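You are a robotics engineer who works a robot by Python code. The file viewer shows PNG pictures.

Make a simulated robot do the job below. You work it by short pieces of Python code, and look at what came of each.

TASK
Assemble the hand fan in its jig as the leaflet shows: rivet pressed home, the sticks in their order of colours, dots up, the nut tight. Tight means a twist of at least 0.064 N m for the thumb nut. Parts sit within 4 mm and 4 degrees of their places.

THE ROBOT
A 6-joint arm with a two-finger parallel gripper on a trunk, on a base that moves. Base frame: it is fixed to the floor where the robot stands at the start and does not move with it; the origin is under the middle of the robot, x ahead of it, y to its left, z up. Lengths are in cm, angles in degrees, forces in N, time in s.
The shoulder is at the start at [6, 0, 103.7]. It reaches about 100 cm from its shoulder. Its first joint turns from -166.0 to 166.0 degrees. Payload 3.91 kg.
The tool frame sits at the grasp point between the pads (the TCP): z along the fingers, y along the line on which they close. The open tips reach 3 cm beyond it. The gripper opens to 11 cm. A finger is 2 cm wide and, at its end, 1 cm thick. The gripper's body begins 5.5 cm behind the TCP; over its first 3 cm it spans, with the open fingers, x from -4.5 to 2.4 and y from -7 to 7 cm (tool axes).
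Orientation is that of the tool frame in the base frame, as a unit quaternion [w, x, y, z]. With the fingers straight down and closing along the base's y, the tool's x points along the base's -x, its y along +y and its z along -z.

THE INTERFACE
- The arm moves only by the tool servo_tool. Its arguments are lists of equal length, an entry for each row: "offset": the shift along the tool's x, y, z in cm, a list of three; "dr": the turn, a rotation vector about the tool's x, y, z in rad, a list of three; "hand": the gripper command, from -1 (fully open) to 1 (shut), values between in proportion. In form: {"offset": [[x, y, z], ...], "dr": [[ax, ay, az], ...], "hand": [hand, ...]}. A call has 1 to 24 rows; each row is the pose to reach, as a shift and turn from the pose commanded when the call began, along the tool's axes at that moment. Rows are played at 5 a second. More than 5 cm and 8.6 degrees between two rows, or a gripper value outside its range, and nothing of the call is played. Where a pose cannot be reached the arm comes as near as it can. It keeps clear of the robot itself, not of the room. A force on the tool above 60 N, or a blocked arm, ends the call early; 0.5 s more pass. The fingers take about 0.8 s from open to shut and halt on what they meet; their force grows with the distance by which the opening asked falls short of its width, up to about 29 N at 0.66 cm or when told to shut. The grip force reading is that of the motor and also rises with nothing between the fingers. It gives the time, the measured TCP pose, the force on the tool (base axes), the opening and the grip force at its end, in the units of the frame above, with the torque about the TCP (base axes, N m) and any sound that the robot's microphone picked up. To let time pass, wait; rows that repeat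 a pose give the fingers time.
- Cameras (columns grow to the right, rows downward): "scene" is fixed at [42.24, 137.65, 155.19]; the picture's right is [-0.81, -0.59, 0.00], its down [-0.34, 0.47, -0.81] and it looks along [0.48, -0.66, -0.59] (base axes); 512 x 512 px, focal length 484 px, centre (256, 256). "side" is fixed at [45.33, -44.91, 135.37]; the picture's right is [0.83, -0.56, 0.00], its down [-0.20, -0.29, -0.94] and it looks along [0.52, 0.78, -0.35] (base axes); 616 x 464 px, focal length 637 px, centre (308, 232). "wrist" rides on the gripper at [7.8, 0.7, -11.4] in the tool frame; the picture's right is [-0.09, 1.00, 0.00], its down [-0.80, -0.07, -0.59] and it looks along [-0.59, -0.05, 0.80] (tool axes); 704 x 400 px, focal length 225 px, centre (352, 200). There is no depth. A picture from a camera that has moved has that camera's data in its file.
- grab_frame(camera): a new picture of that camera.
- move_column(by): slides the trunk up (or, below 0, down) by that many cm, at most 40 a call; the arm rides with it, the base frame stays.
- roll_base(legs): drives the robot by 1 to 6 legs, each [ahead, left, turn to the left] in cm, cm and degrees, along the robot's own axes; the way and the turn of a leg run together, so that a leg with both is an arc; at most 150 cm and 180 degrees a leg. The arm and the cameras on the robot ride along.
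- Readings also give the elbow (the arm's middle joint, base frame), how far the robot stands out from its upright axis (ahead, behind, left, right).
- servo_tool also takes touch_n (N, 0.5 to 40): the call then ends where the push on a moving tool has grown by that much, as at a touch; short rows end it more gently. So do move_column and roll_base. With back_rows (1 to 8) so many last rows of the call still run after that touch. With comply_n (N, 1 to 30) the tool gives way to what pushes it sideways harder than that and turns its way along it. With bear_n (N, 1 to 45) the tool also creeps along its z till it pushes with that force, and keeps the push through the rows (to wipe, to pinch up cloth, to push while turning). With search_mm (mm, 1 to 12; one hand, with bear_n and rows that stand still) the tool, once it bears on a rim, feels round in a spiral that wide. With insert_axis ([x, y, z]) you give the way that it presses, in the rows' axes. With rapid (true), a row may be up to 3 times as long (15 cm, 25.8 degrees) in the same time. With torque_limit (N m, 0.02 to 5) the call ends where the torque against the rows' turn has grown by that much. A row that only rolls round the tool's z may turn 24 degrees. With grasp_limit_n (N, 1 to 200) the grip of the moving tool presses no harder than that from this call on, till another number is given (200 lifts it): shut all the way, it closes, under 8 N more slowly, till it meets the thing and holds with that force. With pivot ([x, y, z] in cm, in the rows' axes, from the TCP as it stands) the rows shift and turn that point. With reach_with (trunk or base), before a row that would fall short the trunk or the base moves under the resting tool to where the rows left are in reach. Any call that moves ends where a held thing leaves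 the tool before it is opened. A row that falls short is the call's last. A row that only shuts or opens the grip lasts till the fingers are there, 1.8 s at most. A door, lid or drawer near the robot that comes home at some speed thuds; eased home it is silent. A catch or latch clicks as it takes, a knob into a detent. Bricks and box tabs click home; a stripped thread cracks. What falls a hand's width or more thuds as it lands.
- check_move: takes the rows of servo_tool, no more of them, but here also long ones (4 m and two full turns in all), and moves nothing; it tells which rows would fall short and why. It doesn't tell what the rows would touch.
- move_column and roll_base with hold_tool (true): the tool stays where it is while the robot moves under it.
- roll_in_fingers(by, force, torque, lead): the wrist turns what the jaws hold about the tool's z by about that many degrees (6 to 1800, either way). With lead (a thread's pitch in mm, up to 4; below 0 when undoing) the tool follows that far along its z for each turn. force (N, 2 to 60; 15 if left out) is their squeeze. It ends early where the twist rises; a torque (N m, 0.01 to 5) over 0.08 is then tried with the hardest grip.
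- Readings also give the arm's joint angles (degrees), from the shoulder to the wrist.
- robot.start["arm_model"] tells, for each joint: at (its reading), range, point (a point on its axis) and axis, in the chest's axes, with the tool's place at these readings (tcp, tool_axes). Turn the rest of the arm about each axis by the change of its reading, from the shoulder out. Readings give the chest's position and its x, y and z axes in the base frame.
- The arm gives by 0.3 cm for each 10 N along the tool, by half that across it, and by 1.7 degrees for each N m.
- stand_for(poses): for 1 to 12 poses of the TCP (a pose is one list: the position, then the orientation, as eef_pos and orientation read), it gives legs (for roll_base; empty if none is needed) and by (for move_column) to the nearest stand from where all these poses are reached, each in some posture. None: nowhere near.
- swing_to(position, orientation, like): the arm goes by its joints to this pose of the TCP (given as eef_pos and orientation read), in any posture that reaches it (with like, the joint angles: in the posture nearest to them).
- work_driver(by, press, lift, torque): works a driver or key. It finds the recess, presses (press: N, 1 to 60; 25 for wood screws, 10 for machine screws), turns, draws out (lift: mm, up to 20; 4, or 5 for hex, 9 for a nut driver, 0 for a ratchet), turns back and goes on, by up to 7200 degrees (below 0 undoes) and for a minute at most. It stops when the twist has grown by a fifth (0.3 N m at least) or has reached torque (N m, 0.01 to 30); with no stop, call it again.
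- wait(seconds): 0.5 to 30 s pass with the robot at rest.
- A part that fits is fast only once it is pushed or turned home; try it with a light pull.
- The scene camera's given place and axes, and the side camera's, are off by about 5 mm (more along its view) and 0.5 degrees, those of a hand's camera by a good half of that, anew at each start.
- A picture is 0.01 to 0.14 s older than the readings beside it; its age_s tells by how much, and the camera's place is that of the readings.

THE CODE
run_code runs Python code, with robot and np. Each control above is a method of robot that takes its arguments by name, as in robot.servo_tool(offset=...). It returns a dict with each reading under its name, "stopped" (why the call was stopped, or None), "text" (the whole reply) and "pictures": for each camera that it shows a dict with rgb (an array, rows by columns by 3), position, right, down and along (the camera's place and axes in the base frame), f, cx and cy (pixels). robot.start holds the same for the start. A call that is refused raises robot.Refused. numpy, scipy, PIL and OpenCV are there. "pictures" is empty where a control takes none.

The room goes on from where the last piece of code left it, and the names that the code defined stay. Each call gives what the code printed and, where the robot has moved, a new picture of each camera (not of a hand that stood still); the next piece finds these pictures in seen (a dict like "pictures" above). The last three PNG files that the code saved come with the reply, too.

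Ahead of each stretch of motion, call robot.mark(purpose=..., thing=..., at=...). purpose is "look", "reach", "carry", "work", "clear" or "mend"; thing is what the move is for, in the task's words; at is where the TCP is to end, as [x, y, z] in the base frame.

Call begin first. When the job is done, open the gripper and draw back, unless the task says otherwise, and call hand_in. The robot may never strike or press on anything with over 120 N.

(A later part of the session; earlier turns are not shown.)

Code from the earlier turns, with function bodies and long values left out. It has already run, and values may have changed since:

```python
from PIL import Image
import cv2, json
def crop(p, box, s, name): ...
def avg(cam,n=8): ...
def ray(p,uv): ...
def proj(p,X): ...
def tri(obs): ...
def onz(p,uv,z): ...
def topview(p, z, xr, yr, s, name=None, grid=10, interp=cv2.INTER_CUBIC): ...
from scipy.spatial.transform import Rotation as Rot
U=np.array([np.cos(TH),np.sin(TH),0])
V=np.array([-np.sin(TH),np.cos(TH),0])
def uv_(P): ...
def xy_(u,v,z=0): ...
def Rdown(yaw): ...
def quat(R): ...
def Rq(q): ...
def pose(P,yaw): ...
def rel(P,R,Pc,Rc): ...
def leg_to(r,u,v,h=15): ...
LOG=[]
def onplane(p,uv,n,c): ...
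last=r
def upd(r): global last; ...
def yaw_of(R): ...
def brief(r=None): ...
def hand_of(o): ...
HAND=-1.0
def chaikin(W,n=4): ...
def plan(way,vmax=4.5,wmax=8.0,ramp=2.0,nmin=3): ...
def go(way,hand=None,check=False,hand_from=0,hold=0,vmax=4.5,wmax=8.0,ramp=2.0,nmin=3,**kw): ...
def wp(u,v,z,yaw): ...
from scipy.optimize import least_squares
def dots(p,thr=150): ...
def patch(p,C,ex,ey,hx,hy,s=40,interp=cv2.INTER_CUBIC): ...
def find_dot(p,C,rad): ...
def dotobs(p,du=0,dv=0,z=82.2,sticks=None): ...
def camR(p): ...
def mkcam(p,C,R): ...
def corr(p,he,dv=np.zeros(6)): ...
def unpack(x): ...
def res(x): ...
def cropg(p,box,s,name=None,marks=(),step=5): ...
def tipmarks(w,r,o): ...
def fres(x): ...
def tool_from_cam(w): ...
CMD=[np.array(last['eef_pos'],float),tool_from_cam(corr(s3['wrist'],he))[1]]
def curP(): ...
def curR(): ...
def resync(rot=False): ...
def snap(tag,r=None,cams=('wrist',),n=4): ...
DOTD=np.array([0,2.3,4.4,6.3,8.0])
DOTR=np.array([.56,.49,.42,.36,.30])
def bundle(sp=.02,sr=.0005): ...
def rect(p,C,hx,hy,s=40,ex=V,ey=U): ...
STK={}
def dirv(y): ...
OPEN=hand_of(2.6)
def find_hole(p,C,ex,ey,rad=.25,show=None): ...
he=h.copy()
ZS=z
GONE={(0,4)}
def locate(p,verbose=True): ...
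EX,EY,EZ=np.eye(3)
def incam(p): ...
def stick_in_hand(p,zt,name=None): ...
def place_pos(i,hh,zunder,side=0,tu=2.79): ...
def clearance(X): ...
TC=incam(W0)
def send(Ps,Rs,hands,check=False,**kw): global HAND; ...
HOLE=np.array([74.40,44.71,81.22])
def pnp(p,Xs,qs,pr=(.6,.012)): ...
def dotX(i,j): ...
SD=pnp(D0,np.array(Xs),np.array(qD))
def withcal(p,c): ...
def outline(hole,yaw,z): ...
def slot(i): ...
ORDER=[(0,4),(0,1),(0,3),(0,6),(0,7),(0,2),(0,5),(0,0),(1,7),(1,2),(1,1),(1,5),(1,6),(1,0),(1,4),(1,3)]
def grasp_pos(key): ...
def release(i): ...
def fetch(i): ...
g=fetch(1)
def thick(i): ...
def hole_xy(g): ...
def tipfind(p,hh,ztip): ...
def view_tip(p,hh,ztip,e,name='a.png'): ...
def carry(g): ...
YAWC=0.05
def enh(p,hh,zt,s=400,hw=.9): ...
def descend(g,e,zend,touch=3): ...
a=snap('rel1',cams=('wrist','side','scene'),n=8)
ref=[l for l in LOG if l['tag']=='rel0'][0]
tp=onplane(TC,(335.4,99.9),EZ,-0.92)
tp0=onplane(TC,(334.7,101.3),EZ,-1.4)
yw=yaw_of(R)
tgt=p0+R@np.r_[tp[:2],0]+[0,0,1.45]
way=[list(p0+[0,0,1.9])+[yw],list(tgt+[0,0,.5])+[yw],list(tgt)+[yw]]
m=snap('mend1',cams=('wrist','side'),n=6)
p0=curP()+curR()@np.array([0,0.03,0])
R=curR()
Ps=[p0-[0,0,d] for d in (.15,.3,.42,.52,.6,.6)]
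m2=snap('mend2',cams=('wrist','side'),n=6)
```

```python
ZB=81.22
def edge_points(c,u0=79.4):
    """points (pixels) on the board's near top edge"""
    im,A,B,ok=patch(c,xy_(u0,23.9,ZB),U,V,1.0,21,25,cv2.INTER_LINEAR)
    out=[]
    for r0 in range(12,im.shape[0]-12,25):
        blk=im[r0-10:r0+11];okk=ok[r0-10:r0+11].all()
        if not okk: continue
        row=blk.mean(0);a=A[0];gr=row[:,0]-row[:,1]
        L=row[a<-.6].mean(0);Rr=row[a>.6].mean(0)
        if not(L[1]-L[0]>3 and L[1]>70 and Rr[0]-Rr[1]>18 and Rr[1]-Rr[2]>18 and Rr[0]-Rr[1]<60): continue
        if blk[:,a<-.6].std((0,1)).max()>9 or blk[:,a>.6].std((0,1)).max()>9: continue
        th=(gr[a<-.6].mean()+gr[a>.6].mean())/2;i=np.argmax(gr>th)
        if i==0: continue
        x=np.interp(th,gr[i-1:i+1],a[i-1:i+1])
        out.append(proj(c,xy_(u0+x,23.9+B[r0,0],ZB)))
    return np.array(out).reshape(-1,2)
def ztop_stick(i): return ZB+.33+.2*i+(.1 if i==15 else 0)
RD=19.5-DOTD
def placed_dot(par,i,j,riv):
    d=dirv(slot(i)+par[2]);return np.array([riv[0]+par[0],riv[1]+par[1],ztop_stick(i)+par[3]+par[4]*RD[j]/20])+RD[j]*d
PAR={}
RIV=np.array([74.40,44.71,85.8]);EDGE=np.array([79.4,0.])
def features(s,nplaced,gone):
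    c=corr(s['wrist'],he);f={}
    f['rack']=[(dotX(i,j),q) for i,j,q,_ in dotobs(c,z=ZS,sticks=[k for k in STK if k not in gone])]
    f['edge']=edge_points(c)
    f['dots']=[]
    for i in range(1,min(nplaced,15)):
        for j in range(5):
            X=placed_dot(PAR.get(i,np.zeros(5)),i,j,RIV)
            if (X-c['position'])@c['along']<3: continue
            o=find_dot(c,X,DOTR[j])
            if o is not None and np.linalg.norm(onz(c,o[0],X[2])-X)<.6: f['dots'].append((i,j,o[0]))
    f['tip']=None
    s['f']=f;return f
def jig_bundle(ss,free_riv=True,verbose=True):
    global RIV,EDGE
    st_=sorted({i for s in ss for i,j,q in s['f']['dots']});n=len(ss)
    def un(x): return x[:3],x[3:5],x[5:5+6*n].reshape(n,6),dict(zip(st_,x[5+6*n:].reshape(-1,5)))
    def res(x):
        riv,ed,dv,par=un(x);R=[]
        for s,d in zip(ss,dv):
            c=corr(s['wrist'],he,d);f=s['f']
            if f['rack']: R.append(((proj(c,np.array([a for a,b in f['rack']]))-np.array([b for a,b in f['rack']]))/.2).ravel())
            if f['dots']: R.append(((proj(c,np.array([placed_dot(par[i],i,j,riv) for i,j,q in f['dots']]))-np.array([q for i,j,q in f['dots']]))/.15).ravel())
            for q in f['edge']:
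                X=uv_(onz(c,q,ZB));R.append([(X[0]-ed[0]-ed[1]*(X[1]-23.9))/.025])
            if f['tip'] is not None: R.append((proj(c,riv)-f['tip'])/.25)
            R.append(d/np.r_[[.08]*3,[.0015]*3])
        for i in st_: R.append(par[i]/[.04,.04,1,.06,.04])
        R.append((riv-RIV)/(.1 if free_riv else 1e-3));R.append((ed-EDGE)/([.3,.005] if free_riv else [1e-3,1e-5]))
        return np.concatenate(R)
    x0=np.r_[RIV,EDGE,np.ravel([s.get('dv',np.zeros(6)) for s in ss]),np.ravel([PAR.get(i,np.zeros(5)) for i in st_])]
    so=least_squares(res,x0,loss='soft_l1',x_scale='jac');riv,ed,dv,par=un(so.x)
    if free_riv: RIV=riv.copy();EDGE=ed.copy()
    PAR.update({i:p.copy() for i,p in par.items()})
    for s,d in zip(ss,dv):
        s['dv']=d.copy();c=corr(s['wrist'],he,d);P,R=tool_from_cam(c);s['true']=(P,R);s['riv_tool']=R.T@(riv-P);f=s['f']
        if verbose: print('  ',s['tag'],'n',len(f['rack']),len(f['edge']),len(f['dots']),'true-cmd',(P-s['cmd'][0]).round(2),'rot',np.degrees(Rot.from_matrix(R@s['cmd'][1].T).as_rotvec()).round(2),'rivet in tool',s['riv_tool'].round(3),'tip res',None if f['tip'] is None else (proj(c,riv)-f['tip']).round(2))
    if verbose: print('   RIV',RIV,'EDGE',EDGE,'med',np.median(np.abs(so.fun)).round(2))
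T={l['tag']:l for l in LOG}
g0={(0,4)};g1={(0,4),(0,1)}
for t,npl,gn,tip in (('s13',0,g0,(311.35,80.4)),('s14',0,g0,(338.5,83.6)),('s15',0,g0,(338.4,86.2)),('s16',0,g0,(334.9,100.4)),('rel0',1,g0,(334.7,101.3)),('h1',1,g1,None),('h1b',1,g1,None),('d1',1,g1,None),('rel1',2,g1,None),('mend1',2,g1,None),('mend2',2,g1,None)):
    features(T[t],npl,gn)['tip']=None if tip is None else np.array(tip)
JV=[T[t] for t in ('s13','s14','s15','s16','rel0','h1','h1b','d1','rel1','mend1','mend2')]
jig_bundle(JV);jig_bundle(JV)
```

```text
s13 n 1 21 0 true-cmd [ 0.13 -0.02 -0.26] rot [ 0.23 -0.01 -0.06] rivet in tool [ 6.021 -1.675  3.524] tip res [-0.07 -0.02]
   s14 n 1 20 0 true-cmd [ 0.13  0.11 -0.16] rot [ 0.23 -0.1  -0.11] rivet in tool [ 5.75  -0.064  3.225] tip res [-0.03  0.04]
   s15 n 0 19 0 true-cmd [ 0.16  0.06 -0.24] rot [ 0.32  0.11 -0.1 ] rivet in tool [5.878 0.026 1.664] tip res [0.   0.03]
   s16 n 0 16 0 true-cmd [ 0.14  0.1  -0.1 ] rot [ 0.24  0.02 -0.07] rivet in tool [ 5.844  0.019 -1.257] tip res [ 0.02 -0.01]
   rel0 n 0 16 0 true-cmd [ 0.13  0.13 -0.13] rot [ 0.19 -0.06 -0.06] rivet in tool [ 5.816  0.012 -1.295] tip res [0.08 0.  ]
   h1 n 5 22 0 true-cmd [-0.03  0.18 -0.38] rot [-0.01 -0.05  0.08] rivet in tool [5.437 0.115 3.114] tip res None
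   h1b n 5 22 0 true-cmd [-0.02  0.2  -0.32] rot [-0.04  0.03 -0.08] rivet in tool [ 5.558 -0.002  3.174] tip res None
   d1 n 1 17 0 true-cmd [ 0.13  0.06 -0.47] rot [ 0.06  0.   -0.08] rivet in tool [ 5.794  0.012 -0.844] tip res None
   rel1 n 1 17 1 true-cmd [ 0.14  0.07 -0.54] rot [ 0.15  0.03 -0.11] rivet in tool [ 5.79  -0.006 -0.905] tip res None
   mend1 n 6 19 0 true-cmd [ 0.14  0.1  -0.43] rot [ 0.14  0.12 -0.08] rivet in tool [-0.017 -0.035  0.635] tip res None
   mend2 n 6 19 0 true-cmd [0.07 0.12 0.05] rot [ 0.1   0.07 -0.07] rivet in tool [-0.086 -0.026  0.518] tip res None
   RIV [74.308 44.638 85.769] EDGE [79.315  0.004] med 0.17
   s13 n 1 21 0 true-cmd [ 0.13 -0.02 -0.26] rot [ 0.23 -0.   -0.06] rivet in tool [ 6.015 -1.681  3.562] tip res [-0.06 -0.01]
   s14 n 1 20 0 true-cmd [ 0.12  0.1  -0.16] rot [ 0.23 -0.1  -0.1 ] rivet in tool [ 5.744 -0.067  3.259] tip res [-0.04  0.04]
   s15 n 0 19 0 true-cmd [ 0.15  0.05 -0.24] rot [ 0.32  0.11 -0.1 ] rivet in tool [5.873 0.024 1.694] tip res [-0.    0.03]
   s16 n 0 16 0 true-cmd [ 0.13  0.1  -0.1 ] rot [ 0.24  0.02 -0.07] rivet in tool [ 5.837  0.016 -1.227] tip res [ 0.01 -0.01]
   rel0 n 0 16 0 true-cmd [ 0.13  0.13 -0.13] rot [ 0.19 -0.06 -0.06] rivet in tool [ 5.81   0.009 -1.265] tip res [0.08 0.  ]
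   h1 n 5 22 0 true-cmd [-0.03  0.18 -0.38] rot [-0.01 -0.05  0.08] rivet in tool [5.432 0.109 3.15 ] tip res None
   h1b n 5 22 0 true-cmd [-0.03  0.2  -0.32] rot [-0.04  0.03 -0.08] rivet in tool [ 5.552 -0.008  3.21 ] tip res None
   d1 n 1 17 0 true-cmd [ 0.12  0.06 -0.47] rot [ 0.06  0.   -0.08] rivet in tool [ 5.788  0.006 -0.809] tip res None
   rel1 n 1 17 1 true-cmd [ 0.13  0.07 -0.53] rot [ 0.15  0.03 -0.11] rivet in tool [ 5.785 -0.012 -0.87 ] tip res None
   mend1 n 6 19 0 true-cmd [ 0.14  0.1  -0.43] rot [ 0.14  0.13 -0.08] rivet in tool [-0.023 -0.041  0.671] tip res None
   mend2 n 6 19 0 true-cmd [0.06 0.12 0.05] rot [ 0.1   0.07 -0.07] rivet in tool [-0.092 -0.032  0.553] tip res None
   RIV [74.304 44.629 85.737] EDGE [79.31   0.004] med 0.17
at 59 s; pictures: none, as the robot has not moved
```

```python
for t,tip in (('mend1',None),):
    pass
CMD[0]+=np.array([0.135,0.09,-0.45])
OFF_R=np.array([0.0,0.13,-0.1]);OFF_J=np.zeros(3)
def plan2(way,tail,vmax=4.6,wmax=8.4,up=1.5,down=3.0):
    """rounded path; its last stretch (straight down) is run with the steps in tail"""
    W=chaikin([list(curP())+[yaw_of(curR())]]+[list(w) for w in way])
    d=np.diff(W,axis=0); c=np.maximum(np.linalg.norm(d[:,:3],axis=1)/vmax,np.abs(d[:,3])/wmax)+1e-9
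    s=np.r_[0,np.cumsum(c)];L=s[-1]
    tl=np.array(tail)/vmax;Lm=L-tl.sum()
    for n in range(3,60):
        k=np.arange(n);v=np.minimum(1,np.minimum((k+.6)/(up+.6),tl[0]+(n-k)*(1-tl[0])/down))
        if v.sum()>=Lm: break
    v=v*Lm/v.sum();f=np.cumsum(np.r_[v,tl])
    return np.stack([np.interp(f,s,W[:,k]) for k in range(4)],1)
def run(X,hand=None,ntail=0,hand_from=0):
    h=HAND if hand is None else hand
    hs=[HAND if i<hand_from else h for i in range(len(X))]
    parts=[slice(0,len(X))] if len(X)<=24 else [slice(0,len(X)-ntail),slice(len(X)-ntail,len(X))]
    for n_,sl in enumerate(parts):
        Y=X[sl];Rs=[Rdown(y) for y in Y[:,3]]
        if n_==0:
            t=send(Y[:,:3],Rs,hs[sl],check=True);assert t.startswith('every row'),t
        send(Y[:,:3],Rs,hs[sl])
        if last['stopped'] or 'heard' in last['text'] or np.linalg.norm(last['force'])>3.5: brief();raise RuntimeError('unexpected')
def fetch(i,rise=2.5):
    key=ORDER[i];gp=grasp_pos(key)-OFF_R;gy=STK[key]['yaw']
    robot.mark(purpose='reach',thing=STK[key]['col']+' stick',at=(gp+OFF_R).tolist())
    p=curP();y0=yaw_of(curR());d=gp-p;d[2]=0;d/=np.linalg.norm(d);zc=max(92.3,p[2]+rise+2.5)
    dy=gy-y0
    way=[[p[0],p[1],p[2]+rise,y0],list((p+d*1.5)[:2])+[zc,y0+.04*dy],list((gp-d*2)[:2])+[92,gy-.04*dy],[gp[0],gp[1],gp[2]+3.5,gy],list(gp)+[gy]]
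    X=plan2(way,[.8,.3]);print('   rows',len(X))
    run(X,ntail=2)
    send([gp],[Rdown(gy)],[1]);brief()
    GONE.add(key)
    s=snap('g%d'%i);w=locate(s['wrist']);P,R=tool_from_cam(w);zt=(R.T@([P[0],P[1],ZS]-P))[2]
    print('   true-cmd',(P-curP()).round(2),'yaw err %.2f'%(yaw_of(R)-gy),'tilt',np.degrees(R[:2,2]).round(2),'zt %.2f'%zt)
    C,sl,mid=stick_in_hand(s['wrist'],zt)
    return dict(i=i,s=s,zt=zt,C=C,sl=sl,mid=mid,off=P-curP())
def jigloc(s,npl,tip=None,keep=8):
    features(s,npl,set(GONE))['tip']=tip
    JV.append(s);jig_bundle(JV[-keep:],free_riv=False,verbose=False)
    P,R=s['true'];f=s['f']
    print('   jig',s['tag'],'n',len(f['rack']),len(f['edge']),len(f['dots']),'true-cmd',(P-s['cmd'][0]).round(2),'rot',np.degrees(Rot.from_matrix(R@s['cmd'][1].T).as_rotvec()).round(2),'rivet in tool',s['riv_tool'].round(3))
def carry(g,gap=.5):
    i=g['i'];hh=hole_xy(g);y1=slot(i)+YAWC+g['sl']
    R=Rdown(y1);hp=RIV-R@np.r_[hh,0];ztip=g['zt']+.2+gap;hp[2]=RIV[2]+ztip;hp-=OFF_J
    robot.mark(purpose='carry',thing=STK[ORDER[i]]['col']+' stick',at=[float(hp[0]),float(hp[1]),84.65+.2*i])
    p=curP();y0=yaw_of(curR());d=hp-p;d[2]=0;d/=np.linalg.norm(d);dy=y1-y0
    way=[[p[0],p[1],p[2]+3,y0],list((p+d*1.5)[:2])+[92,y0+.03*dy],list((hp-d*3)[:2])+[93.2,y1-.06*dy],[hp[0],hp[1],hp[2]+2.6,y1],list(hp)+[y1]]
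    X=plan2(way,[.6,.35,.2,.12]);cl=clearance(X);print('   rows',len(X),'clear',cl);assert cl[0]>2.5 and cl[1]<146
    run(X,ntail=4);brief();print('   joints',last['joint angles'])
    s=snap('h%d'%i,n=10);g['h']=s;g['hh']=hh
    _,sl,mid=stick_in_hand(s['wrist'],g['zt'])
    g['shift']=mid-g['mid']
    jigloc(s,i);g['ztip']=ztip=s['riv_tool'][2]
    e,q=tipfind(s['wrist'],hh,ztip);g['e']=e;print('   tip rel. hole: seen',e,'score %.0f'%q,' by jig',(s['riv_tool'][:2]-hh).round(3),'stick shift %.3f'%g['shift'])
    Image.fromarray(enh(s['wrist'],hh,ztip,500,.7)).save('a.png')
robot.mark(purpose='clear',thing='rivet',at=(curP()+[0,0,6]).tolist())
send([curP()],[curR()],[OPEN]);brief()
g=fetch(2,rise=4.5)
```

```text
t 60.3 P [74.37, 44.62, 86.51] uv [83.38 23.85] yaw -43.07 tilt [-0.11  0.04] F [-0.1, 0.3, 0.5] T [0.02, -0.01, 0.02] open 2.61 gf 0.0 trunk [-53.7, 0.3] stop None
    ['mean force: [-0.47, 0.21, -0.11]', "joints allow a turn about the tool's z of: [160.0, -180.0]"]
   rows 16
t 65.3 P [108.61, 72.54, 84.37] uv [123.68  41.96] yaw -75.14 tilt [-0.16 -0.02] F [0.3, -0.7, 0.3] T [0.01, 0.0, -0.01] open 1.56 gf 29.2 trunk [-53.7, 0.3] stop None
    ['mean force: [-0.32, -0.15, 0.01]', "joints allow a turn about the tool's z of: [80.0, -250.0]"]
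   g2 read-cmd [-0.06  0.09  0.09] cam-cmd [-0.14  0.18 -0.17] rot read [-0.02  0.16  0.11] rot cam [ 0.19  0.08 -0.08]
   locate 10 [ 0.1  -0.06  0.14] [0.01 0.04 0.02] med 0.26
   true-cmd [-0.04  0.13 -0.04] yaw err -0.06 tilt [-0.12  0.2 ] zt 2.70
   hole in hand [ 5.766 -0.041  2.702] r 0.267 axis slope -0.54 deg mid at hole -0.039 at 0 0.016 dw 0.021 42
at 65 s; pictures: scene, wrist, side
```

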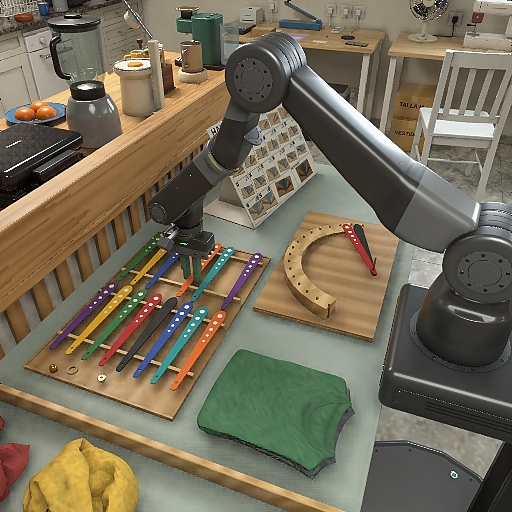

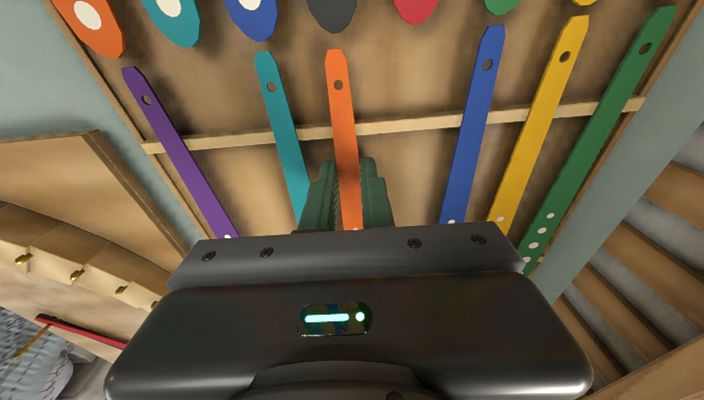

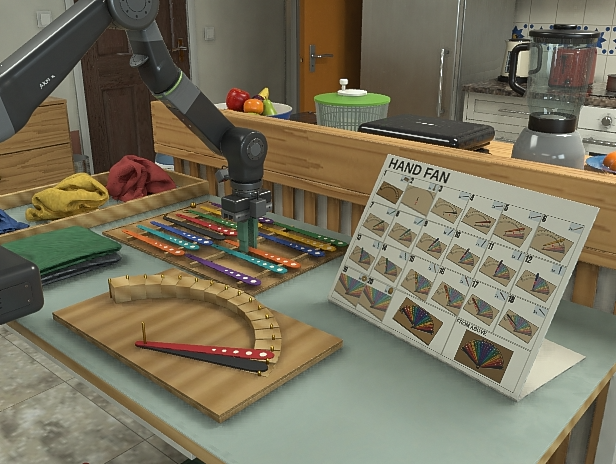

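```python
carry(g)
```

```text
rows 17 clear (np.float64(4.7), np.float64(123.6))
t 69.1 P [78.97, 41.37, 89.27] uv [86.99 19.52] yaw -35.28 tilt [0.03 0.11] F [0.2, 1.1, -0.4] T [-0.04, 0.0, 0.0] open 1.55 gf 29.3 trunk [-53.7, 0.3] stop None
    ["joints allow a turn about the tool's z of: [170.0, -170.0]"]
   joints [48.1, 48.3, 0.0, 106.5, 0.1, 25.2, 2.5]
   h2 read-cmd [-0.08  0.03  0.13] cam-cmd [-0.12 -0.03 -0.04] rot read [ 0.11 -0.03 -0.16] rot cam [ 0.21  0.11 -0.36]
   hole in hand [ 5.759 -0.033  2.702] r 0.271 axis slope 0.13 deg mid at hole -0.026 at 0 -0.038 dw 0.022 42
   jig h2 n 14 22 0 true-cmd [-0.18  0.06 -0.06] rot [ 0.19  0.09 -0.35] rivet in tool [ 5.578 -0.023  3.363]
   tip rel. hole: seen [-0.19  0.01] score 22  by jig [-0.193  0.017] stick shift 0.013
at 69 s; pictures: scene, wrist, side, a.png
```

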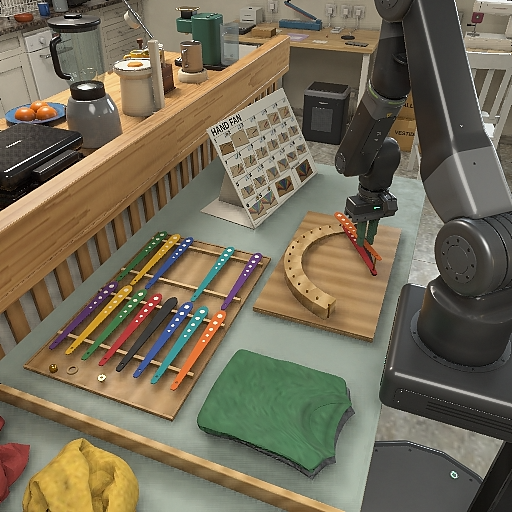

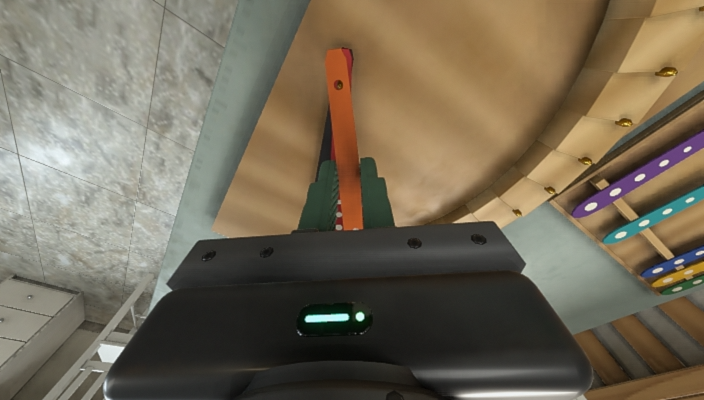

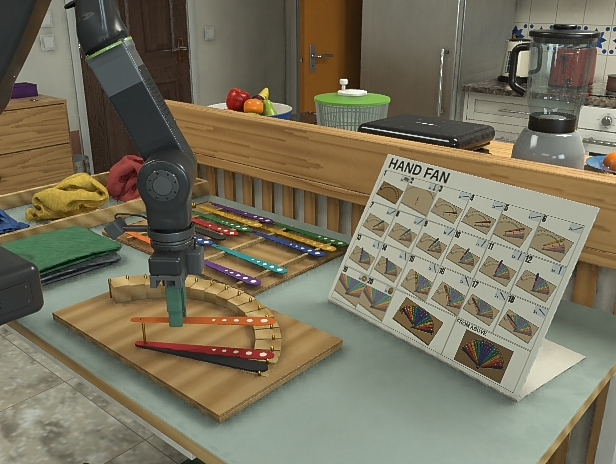

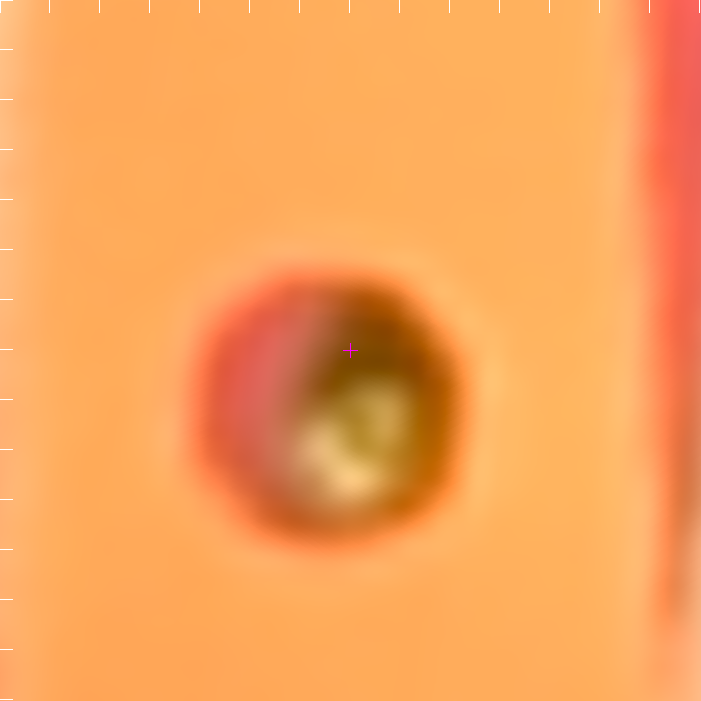

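```python
def step(g,e,dz,tag,touch=None,show=True):
    p0=curP();R=curR();c=R@np.r_[e,0]
    n=max(2,int(np.ceil(dz/.3)))
    Ps=[p0+c-[0,0,dz*(k+1)/n] for k in range(n)]
    send(Ps,[R]*n,[1]*n,**({} if touch is None else dict(touch_n=touch)));brief()
    s=snap(tag,n=10);jigloc(s,g['i']);ztip=s['riv_tool'][2];hh=g['hh']
    e,q=tipfind(s['wrist'],hh,ztip);print('   tip rel. hole: seen',e,'score %.0f'%q,' by jig',(s['riv_tool'][:2]-hh).round(3),'ztip %.2f'%ztip, last['joint angles'],last['chest position'])
    if show: Image.fromarray(enh(s['wrist'],hh,ztip,500,.7)).save('a.png')
    g['ztip']=ztip;g['last']=s
    return s
s=step(g,[-0.18,0.02],0.33,'h2b')
```

```text
t 69.8 P [79.0, 41.31, 88.96] uv [87.   19.46] yaw -35.28 tilt [0.03 0.11] F [0.7, 0.3, -0.4] T [0.0, -0.03, 0.02] open 1.55 gf 28.8 trunk [-53.7, 0.3] stop None
    ["joints allow a turn about the tool's z of: [170.0, -170.0]"]
   h2b read-cmd [-0.21  0.06  0.15] cam-cmd [-0.17  0.04  0.03] rot read [ 0.11 -0.03 -0.16] rot cam [ 0.16  0.03 -0.35]
   jig h2b n 14 22 0 true-cmd [-0.19  0.03 -0.01] rot [ 0.14  0.08 -0.37] rivet in tool [ 5.77  -0.013  3.074]
   tip rel. hole: seen [0.24 0.  ] score 11  by jig [-0.001  0.026] ztip 3.07 [48.1, 48.9, 0.0, 106.1, 0.1, 25.0, 2.5] [43.3, 66.6, 112.25]
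at 70 s; pictures: scene, wrist, side, a.png
```

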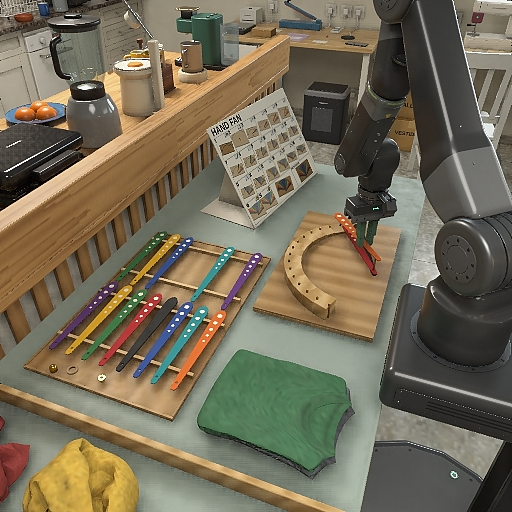

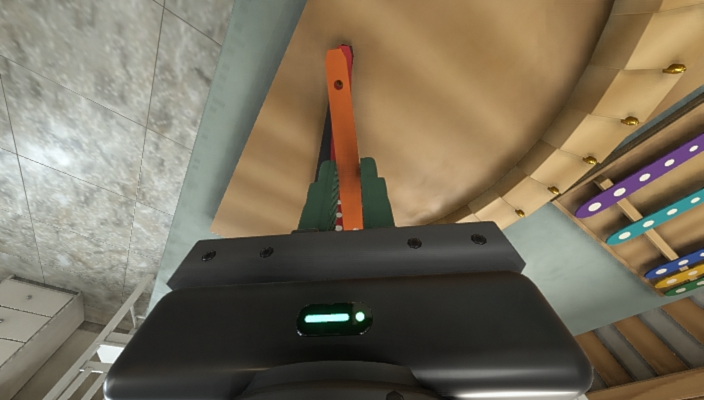

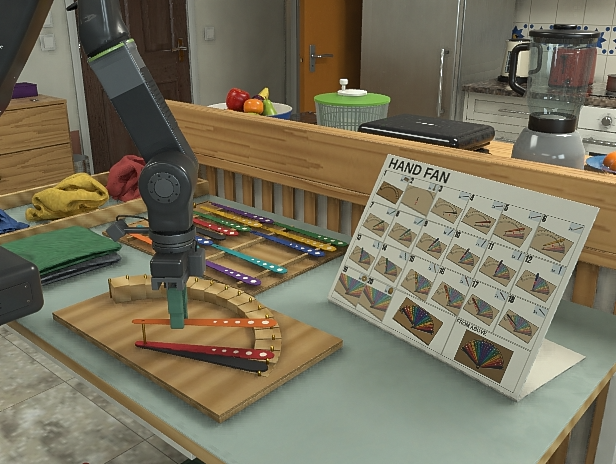

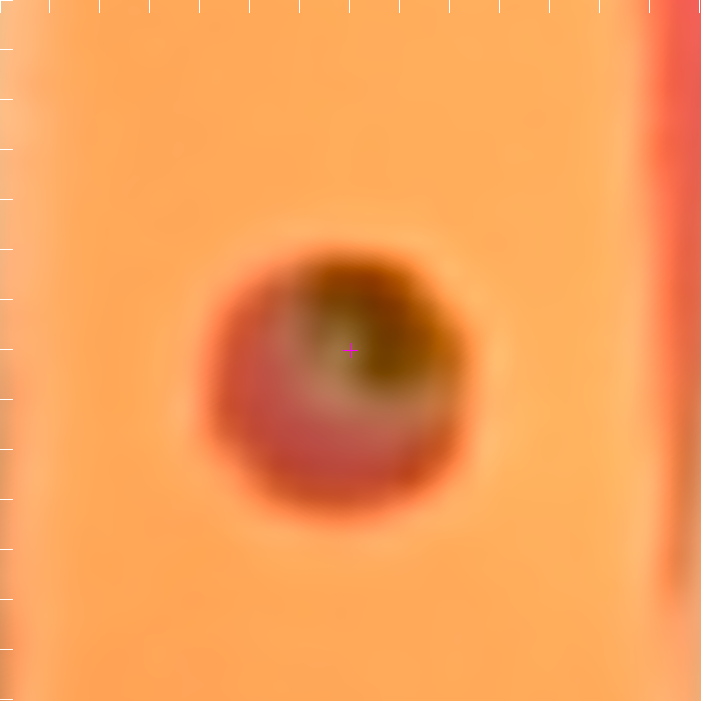

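```python
s=step(g,[0.01,0.03],0.8,'h2c')
```

```text
t 70.7 P [79.06, 41.31, 88.05] uv [87.06 19.44] yaw -35.28 tilt [0.03 0.11] F [0.1, -0.3, 0.0] T [-0.01, -0.02, 0.03] open 1.55 gf 29.4 trunk [-53.7, 0.3] stop None
    ["joints allow a turn about the tool's z of: [170.0, -170.0]"]
   h2c read-cmd [-0.15  0.02  0.04] cam-cmd [-0.19  0.03 -0.07] rot read [ 0.11 -0.03 -0.16] rot cam [ 0.24  0.06 -0.43]
   jig h2c n 11 22 0 true-cmd [-0.21  0.03 -0.04] rot [ 0.21  0.11 -0.36] rivet in tool [ 5.744 -0.03   2.25 ]
   tip rel. hole: seen [-0.01  0.04] score 74  by jig [-0.027  0.01 ] ztip 2.25 [48.1, 50.1, 0.0, 106.0, 0.1, 23.9, 2.5] [43.31, 66.59, 112.25]
at 71 s; pictures: scene, wrist, side, a.png
```

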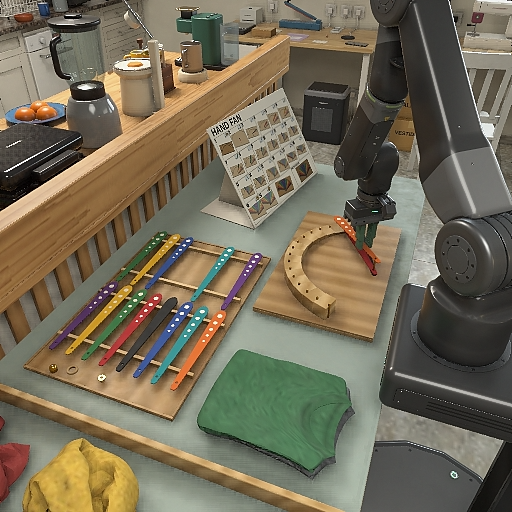

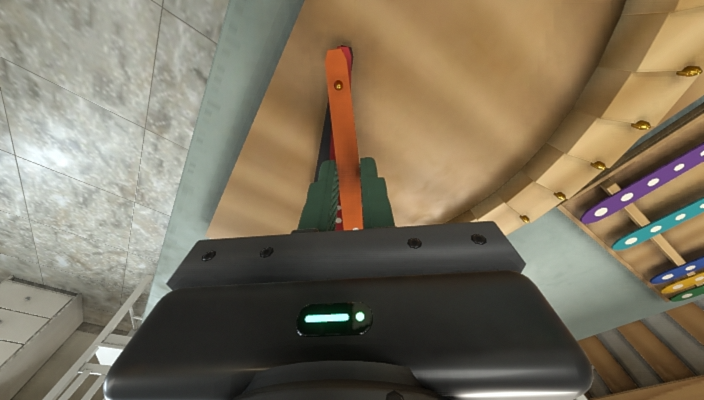

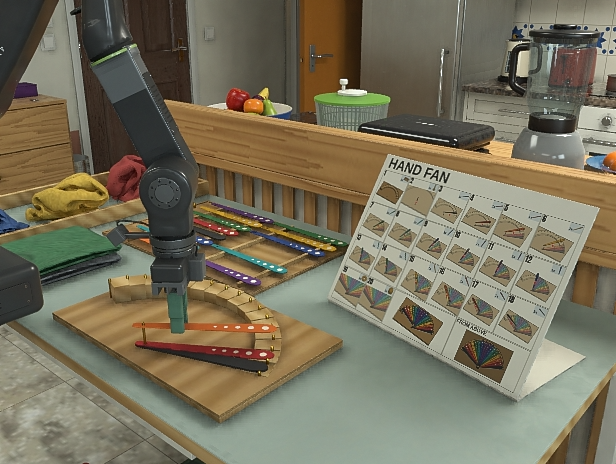

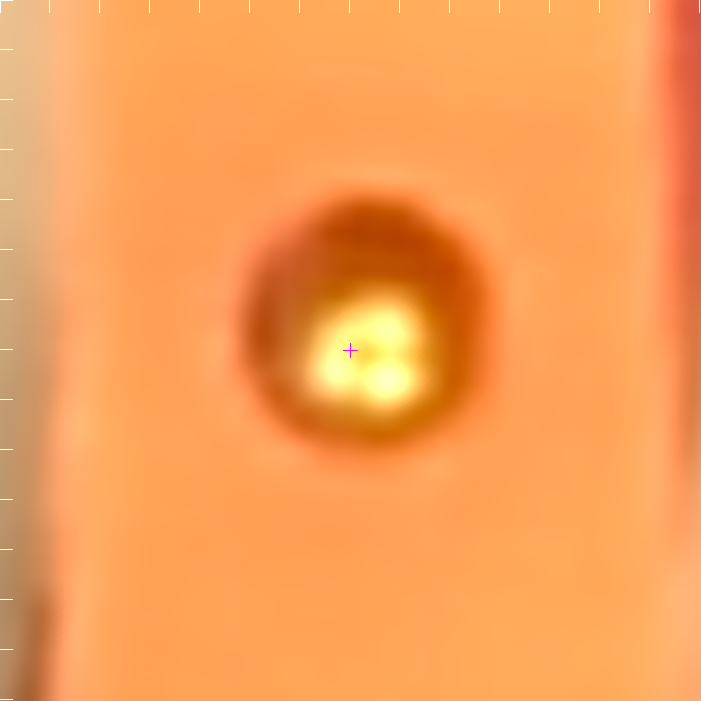

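```python
s=step(g,[-0.015,0.025],1.4,'h2d')
e=(s['riv_tool'][:2]-g['hh'])
print(s['true'][0])
```

```text
t 72.2 P [79.06, 41.18, 86.8] uv [87.02 19.31] yaw -35.28 tilt [0.03 0.11] F [-0.1, -0.9, -0.3] T [0.03, -0.03, 0.0] open 1.55 gf 29.2 trunk [-53.7, 0.3] stop None
    ["joints allow a turn about the tool's z of: [170.0, -170.0]", 'heard: pop']
   h2d read-cmd [-0.18 -0.12  0.19] cam-cmd [-0.04 -0.01 -0.07] rot read [ 0.11 -0.03 -0.16] rot cam [ 0.17  0.12 -0.33]
   jig h2d n 7 21 1 true-cmd [-0.17 -0.1  -0.  ] rot [ 0.22  0.09 -0.38] rivet in tool [5.875 0.023 0.889]
   tip rel. hole: seen [-0.03  0.03] score 44  by jig [0.105 0.063] ztip 0.89 [48.2, 52.1, 0.0, 105.5, 0.1, 22.4, 2.4] [43.31, 66.59, 112.25]
[79.075 41.195 86.605]
at 72 s; pictures: scene, wrist, side, a.png
```

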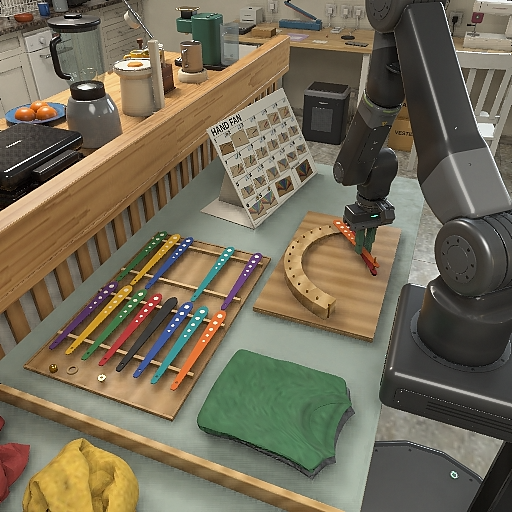

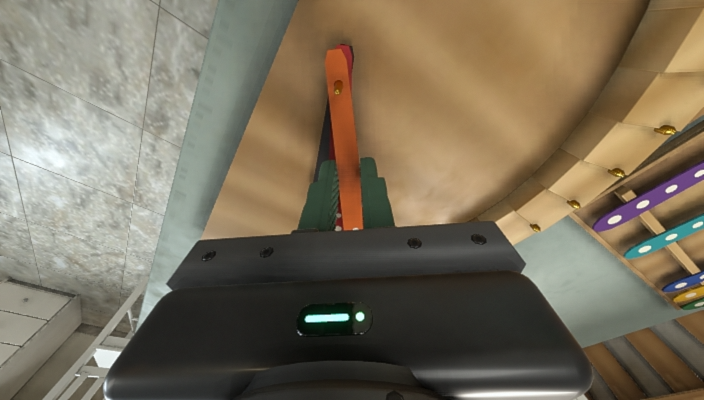

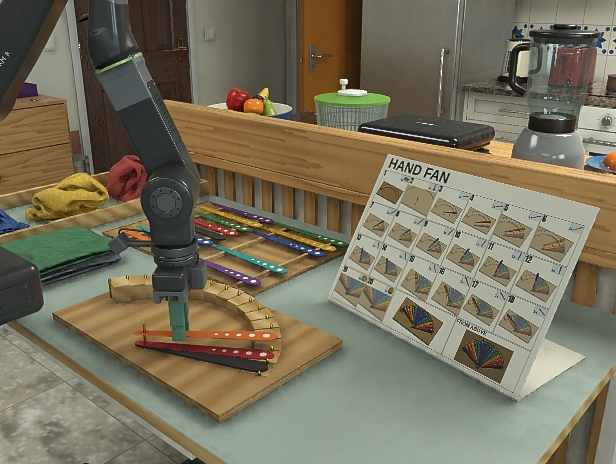

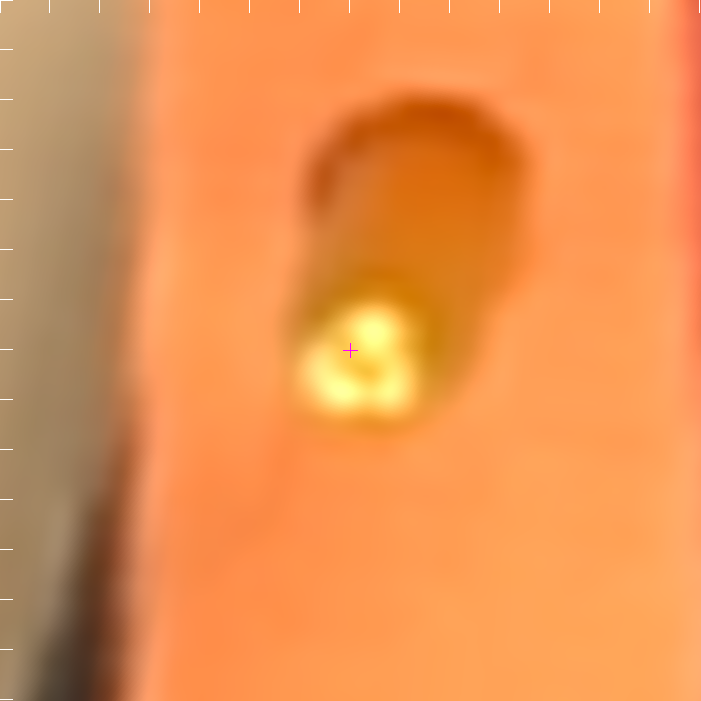

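```python
release(2);brief()
a=snap('rel2',cams=('wrist','side','scene'),n=8)
jigloc(a,3)
cropg(a['side'],(130,305,290,385),10,'b.png',marks=proj(SD,outline(HOLE,slot(2),82.05)));
cropg(a['wrist'],(290,30,400,240),5,'a.png');
e,q=tipfind(a['wrist'],a['riv_tool'][:2],a['riv_tool'][2]);print('tip vs home',e,q)
```

```text
t 73.3 P [79.07, 41.19, 86.77] uv [87.04 19.32] yaw -35.28 tilt [-0.07  0.14] F [0.4, 0.6, 0.9] T [0.01, -0.04, -0.02] open 2.59 gf 0.2 trunk [-53.7, 0.3] stop None
    ['mean force: [0.02, 0.05, 0.08]', "joints allow a turn about the tool's z of: [170.0, -170.0]"]
   rel2 read-cmd [-0.17 -0.11  0.16] cam-cmd [-0.02  0.01 -0.1 ] rot read [ 0.14  0.07 -0.16] rot cam [ 0.22  0.18 -0.33]
   jig rel2 n 7 21 3 true-cmd [-0.15 -0.09  0.01] rot [ 0.24  0.14 -0.4 ] rivet in tool [5.878 0.003 0.908]
tip vs home [0.02 0.04] 50.844303
at 73 s; pictures: scene, wrist, side, b.png, a.png
```

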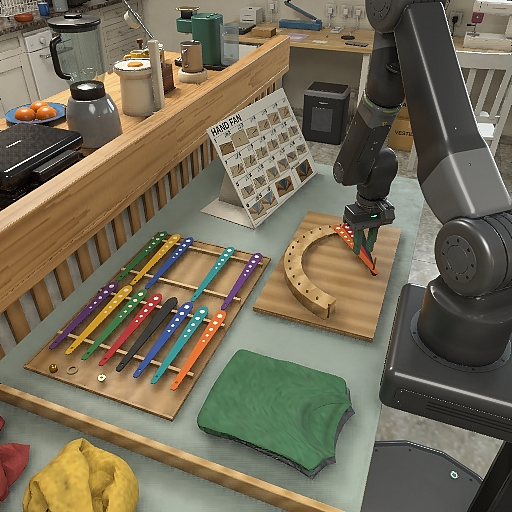

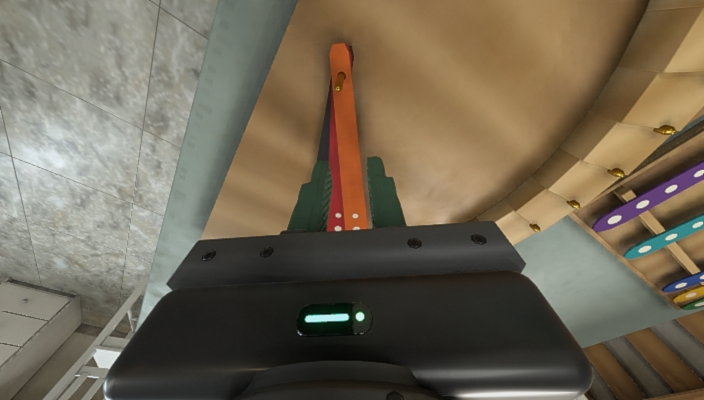

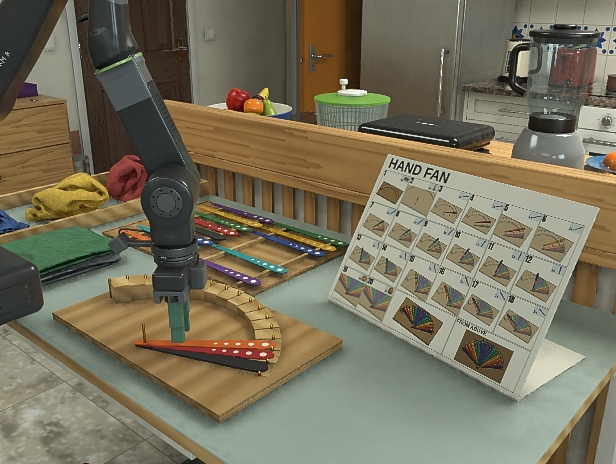

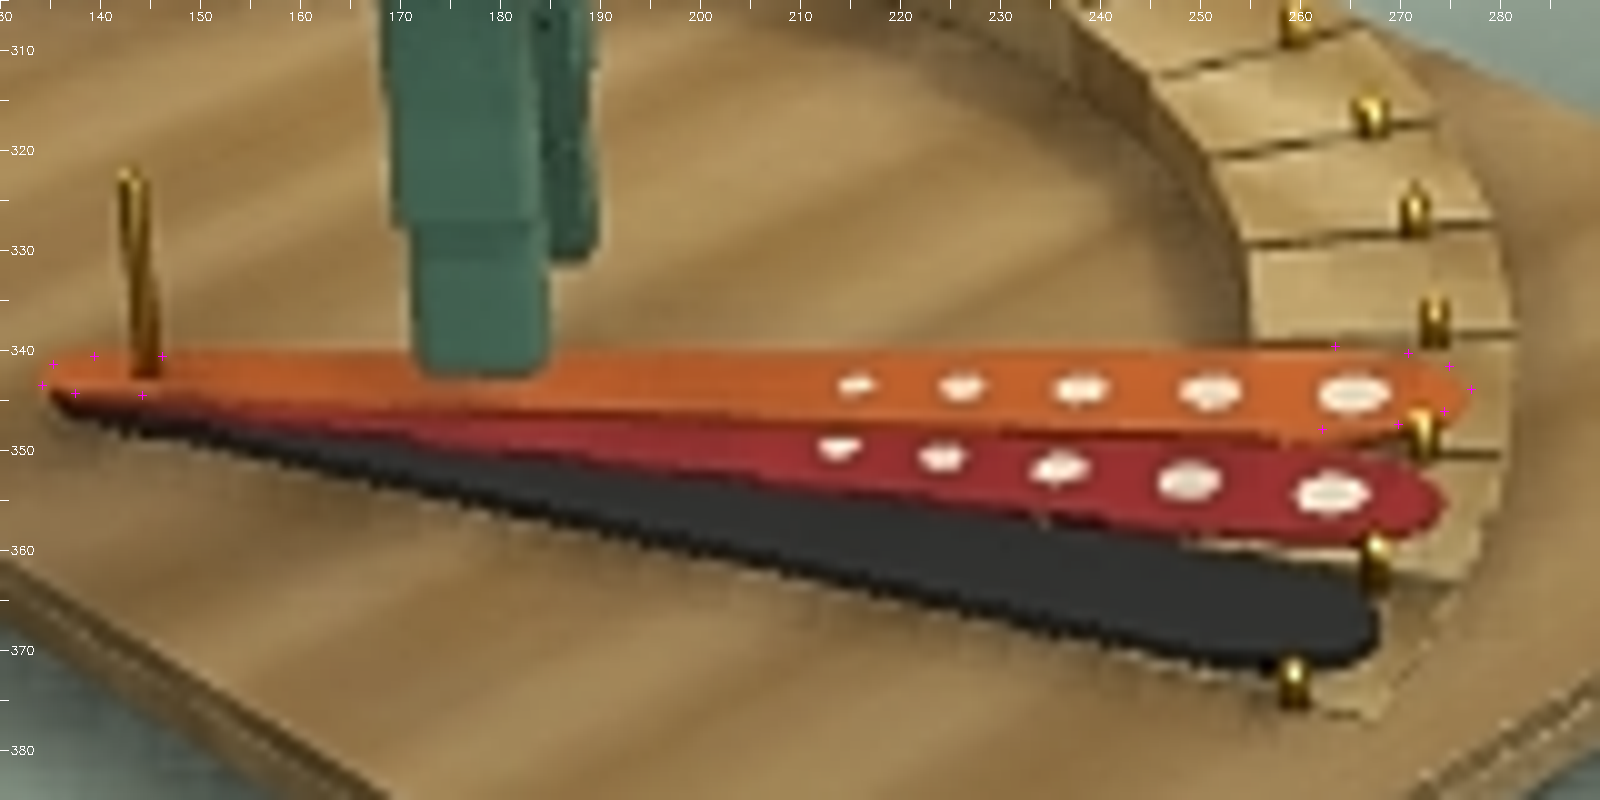

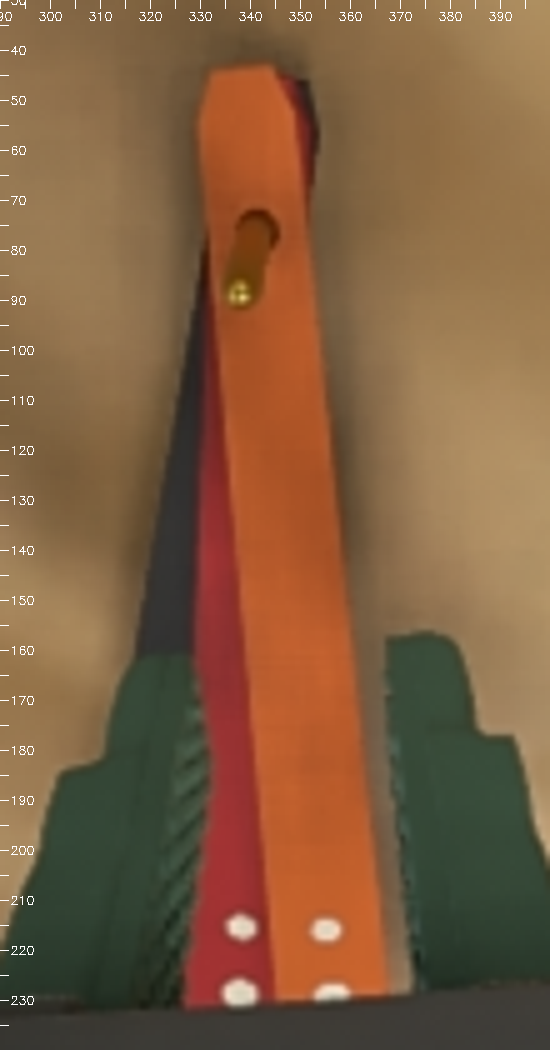

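```python
def to_rivet(s,e,ztcp,tag):
    p0=curP();R=curR();yw=yaw_of(R);rt=s['riv_tool'][:2]+e
    tgt=p0+R@np.r_[rt,0]+[0,0,ztcp-s['true'][0][2]]
    robot.mark(purpose='mend',thing='rivet',at=tgt.tolist())
    go([list(tgt)+[yw]],vmax=1.6,ramp=2.5,hand=hand_of(1.6));brief()
    m=snap(tag,n=6);jigloc(m,len(GONE))
    cropg(m['wrist'],(320,140,380,215),13,'a.png',marks=[proj(TC,[0,-.04,zz]) for zz in (m['riv_tool'][2],2,3,4.3)]);
    return m
m=to_rivet(a,np.array([0.02,0.04]),86.3,'mend3')
```

```text
t 75.4 P [74.42, 44.75, 86.38] uv [83.47 23.96] yaw -35.28 tilt [ 0.15 -0.29] F [0.8, 0.7, 0.1] T [0.0, 0.0, 0.05] open 1.57 gf 0.0 trunk [-53.7, 0.3] stop None
    ["joints allow a turn about the tool's z of: [170.0, -170.0]"]
   mend3 read-cmd [-0.02  0.03  0.09] cam-cmd [-0.12 -0.11  0.09] rot read [-0.29 -0.15 -0.16] rot cam [-0.12 -0.06 -0.41]
   jig mend3 n 16 21 0 true-cmd [-0.08 -0.02 -0.07] rot [-0.14 -0.08 -0.36] rivet in tool [ 0.003 -0.098  0.487]
at 75 s; pictures: scene, wrist, side, a.png
```

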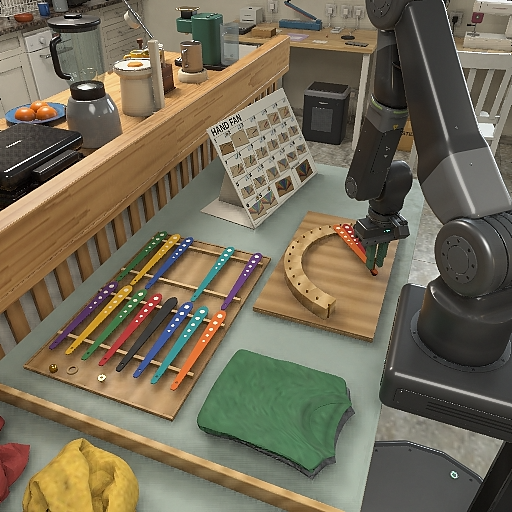

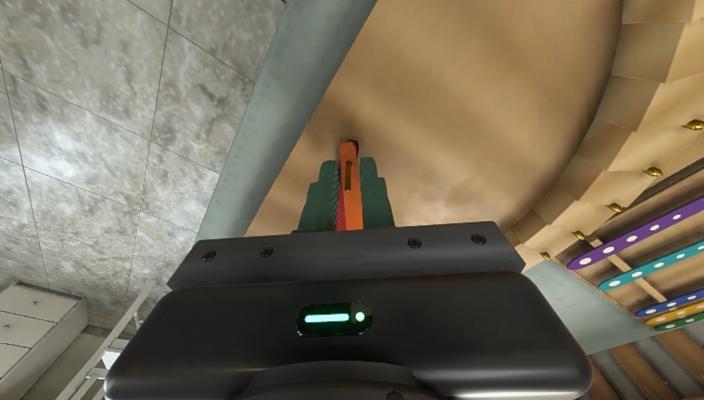

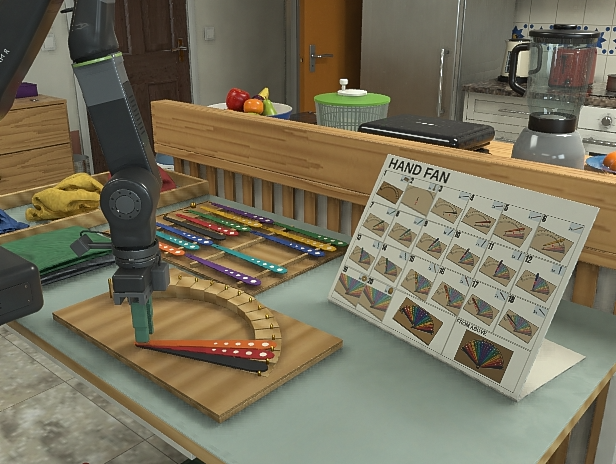

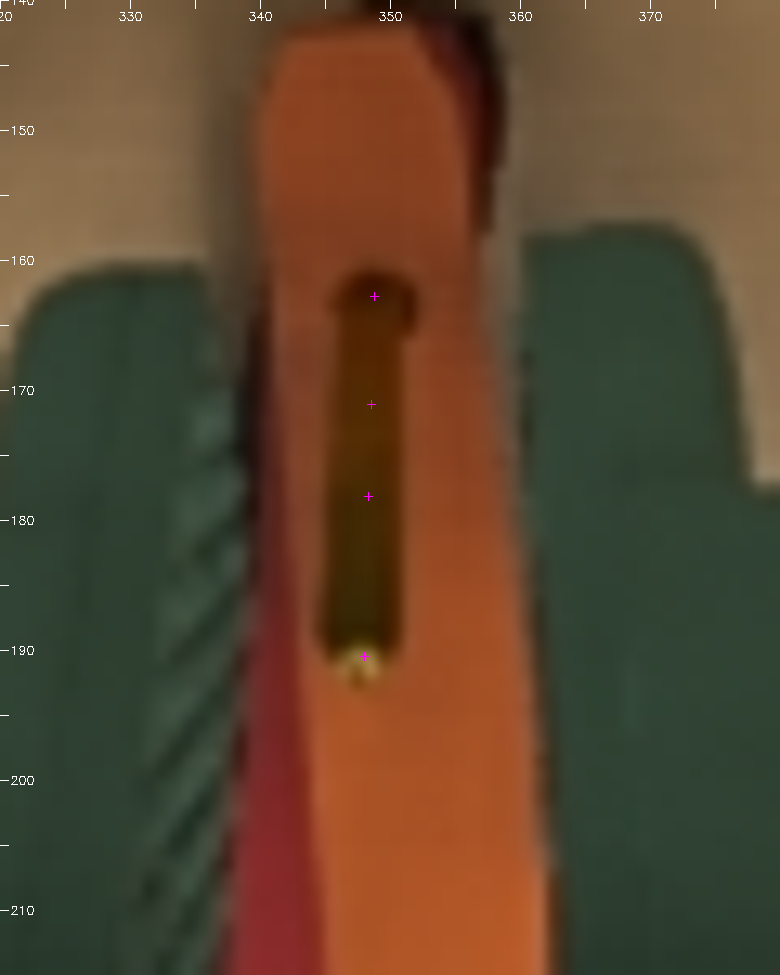

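```python
p0=curP();R=curR()
send([p0],[R],[1]);brief()
Ps=[p0-[0,0,d] for d in (.15,.3,.42,.52)]
send(Ps,[R]*4,[1]*4);brief()
```

```text
t 76.0 P [74.29, 44.6, 86.29] uv [83.3  23.85] yaw -35.28 tilt [ 0.07 -0.14] F [-1.1, -1.6, -0.2] T [-0.04, 0.04, 0.0] open 0.36 gf 28.9 trunk [-53.7, 0.3] stop None
    ['mean force: [-0.5, -0.67, 0.08]', "joints allow a turn about the tool's z of: [170.0, -170.0]", 'heard: snap']
t 77.0 P [74.29, 44.6, 86.28] uv [83.3  23.85] yaw -35.28 tilt [ 0.15 -0.29] F [-0.1, -0.4, 13.5] T [0.03, 0.0, -0.01] open 0.36 gf 28.8 trunk [-53.7, 0.3] stop None
    ["joints allow a turn about the tool's z of: [170.0, -170.0]"]
at 77 s; pictures: scene, wrist, side
```

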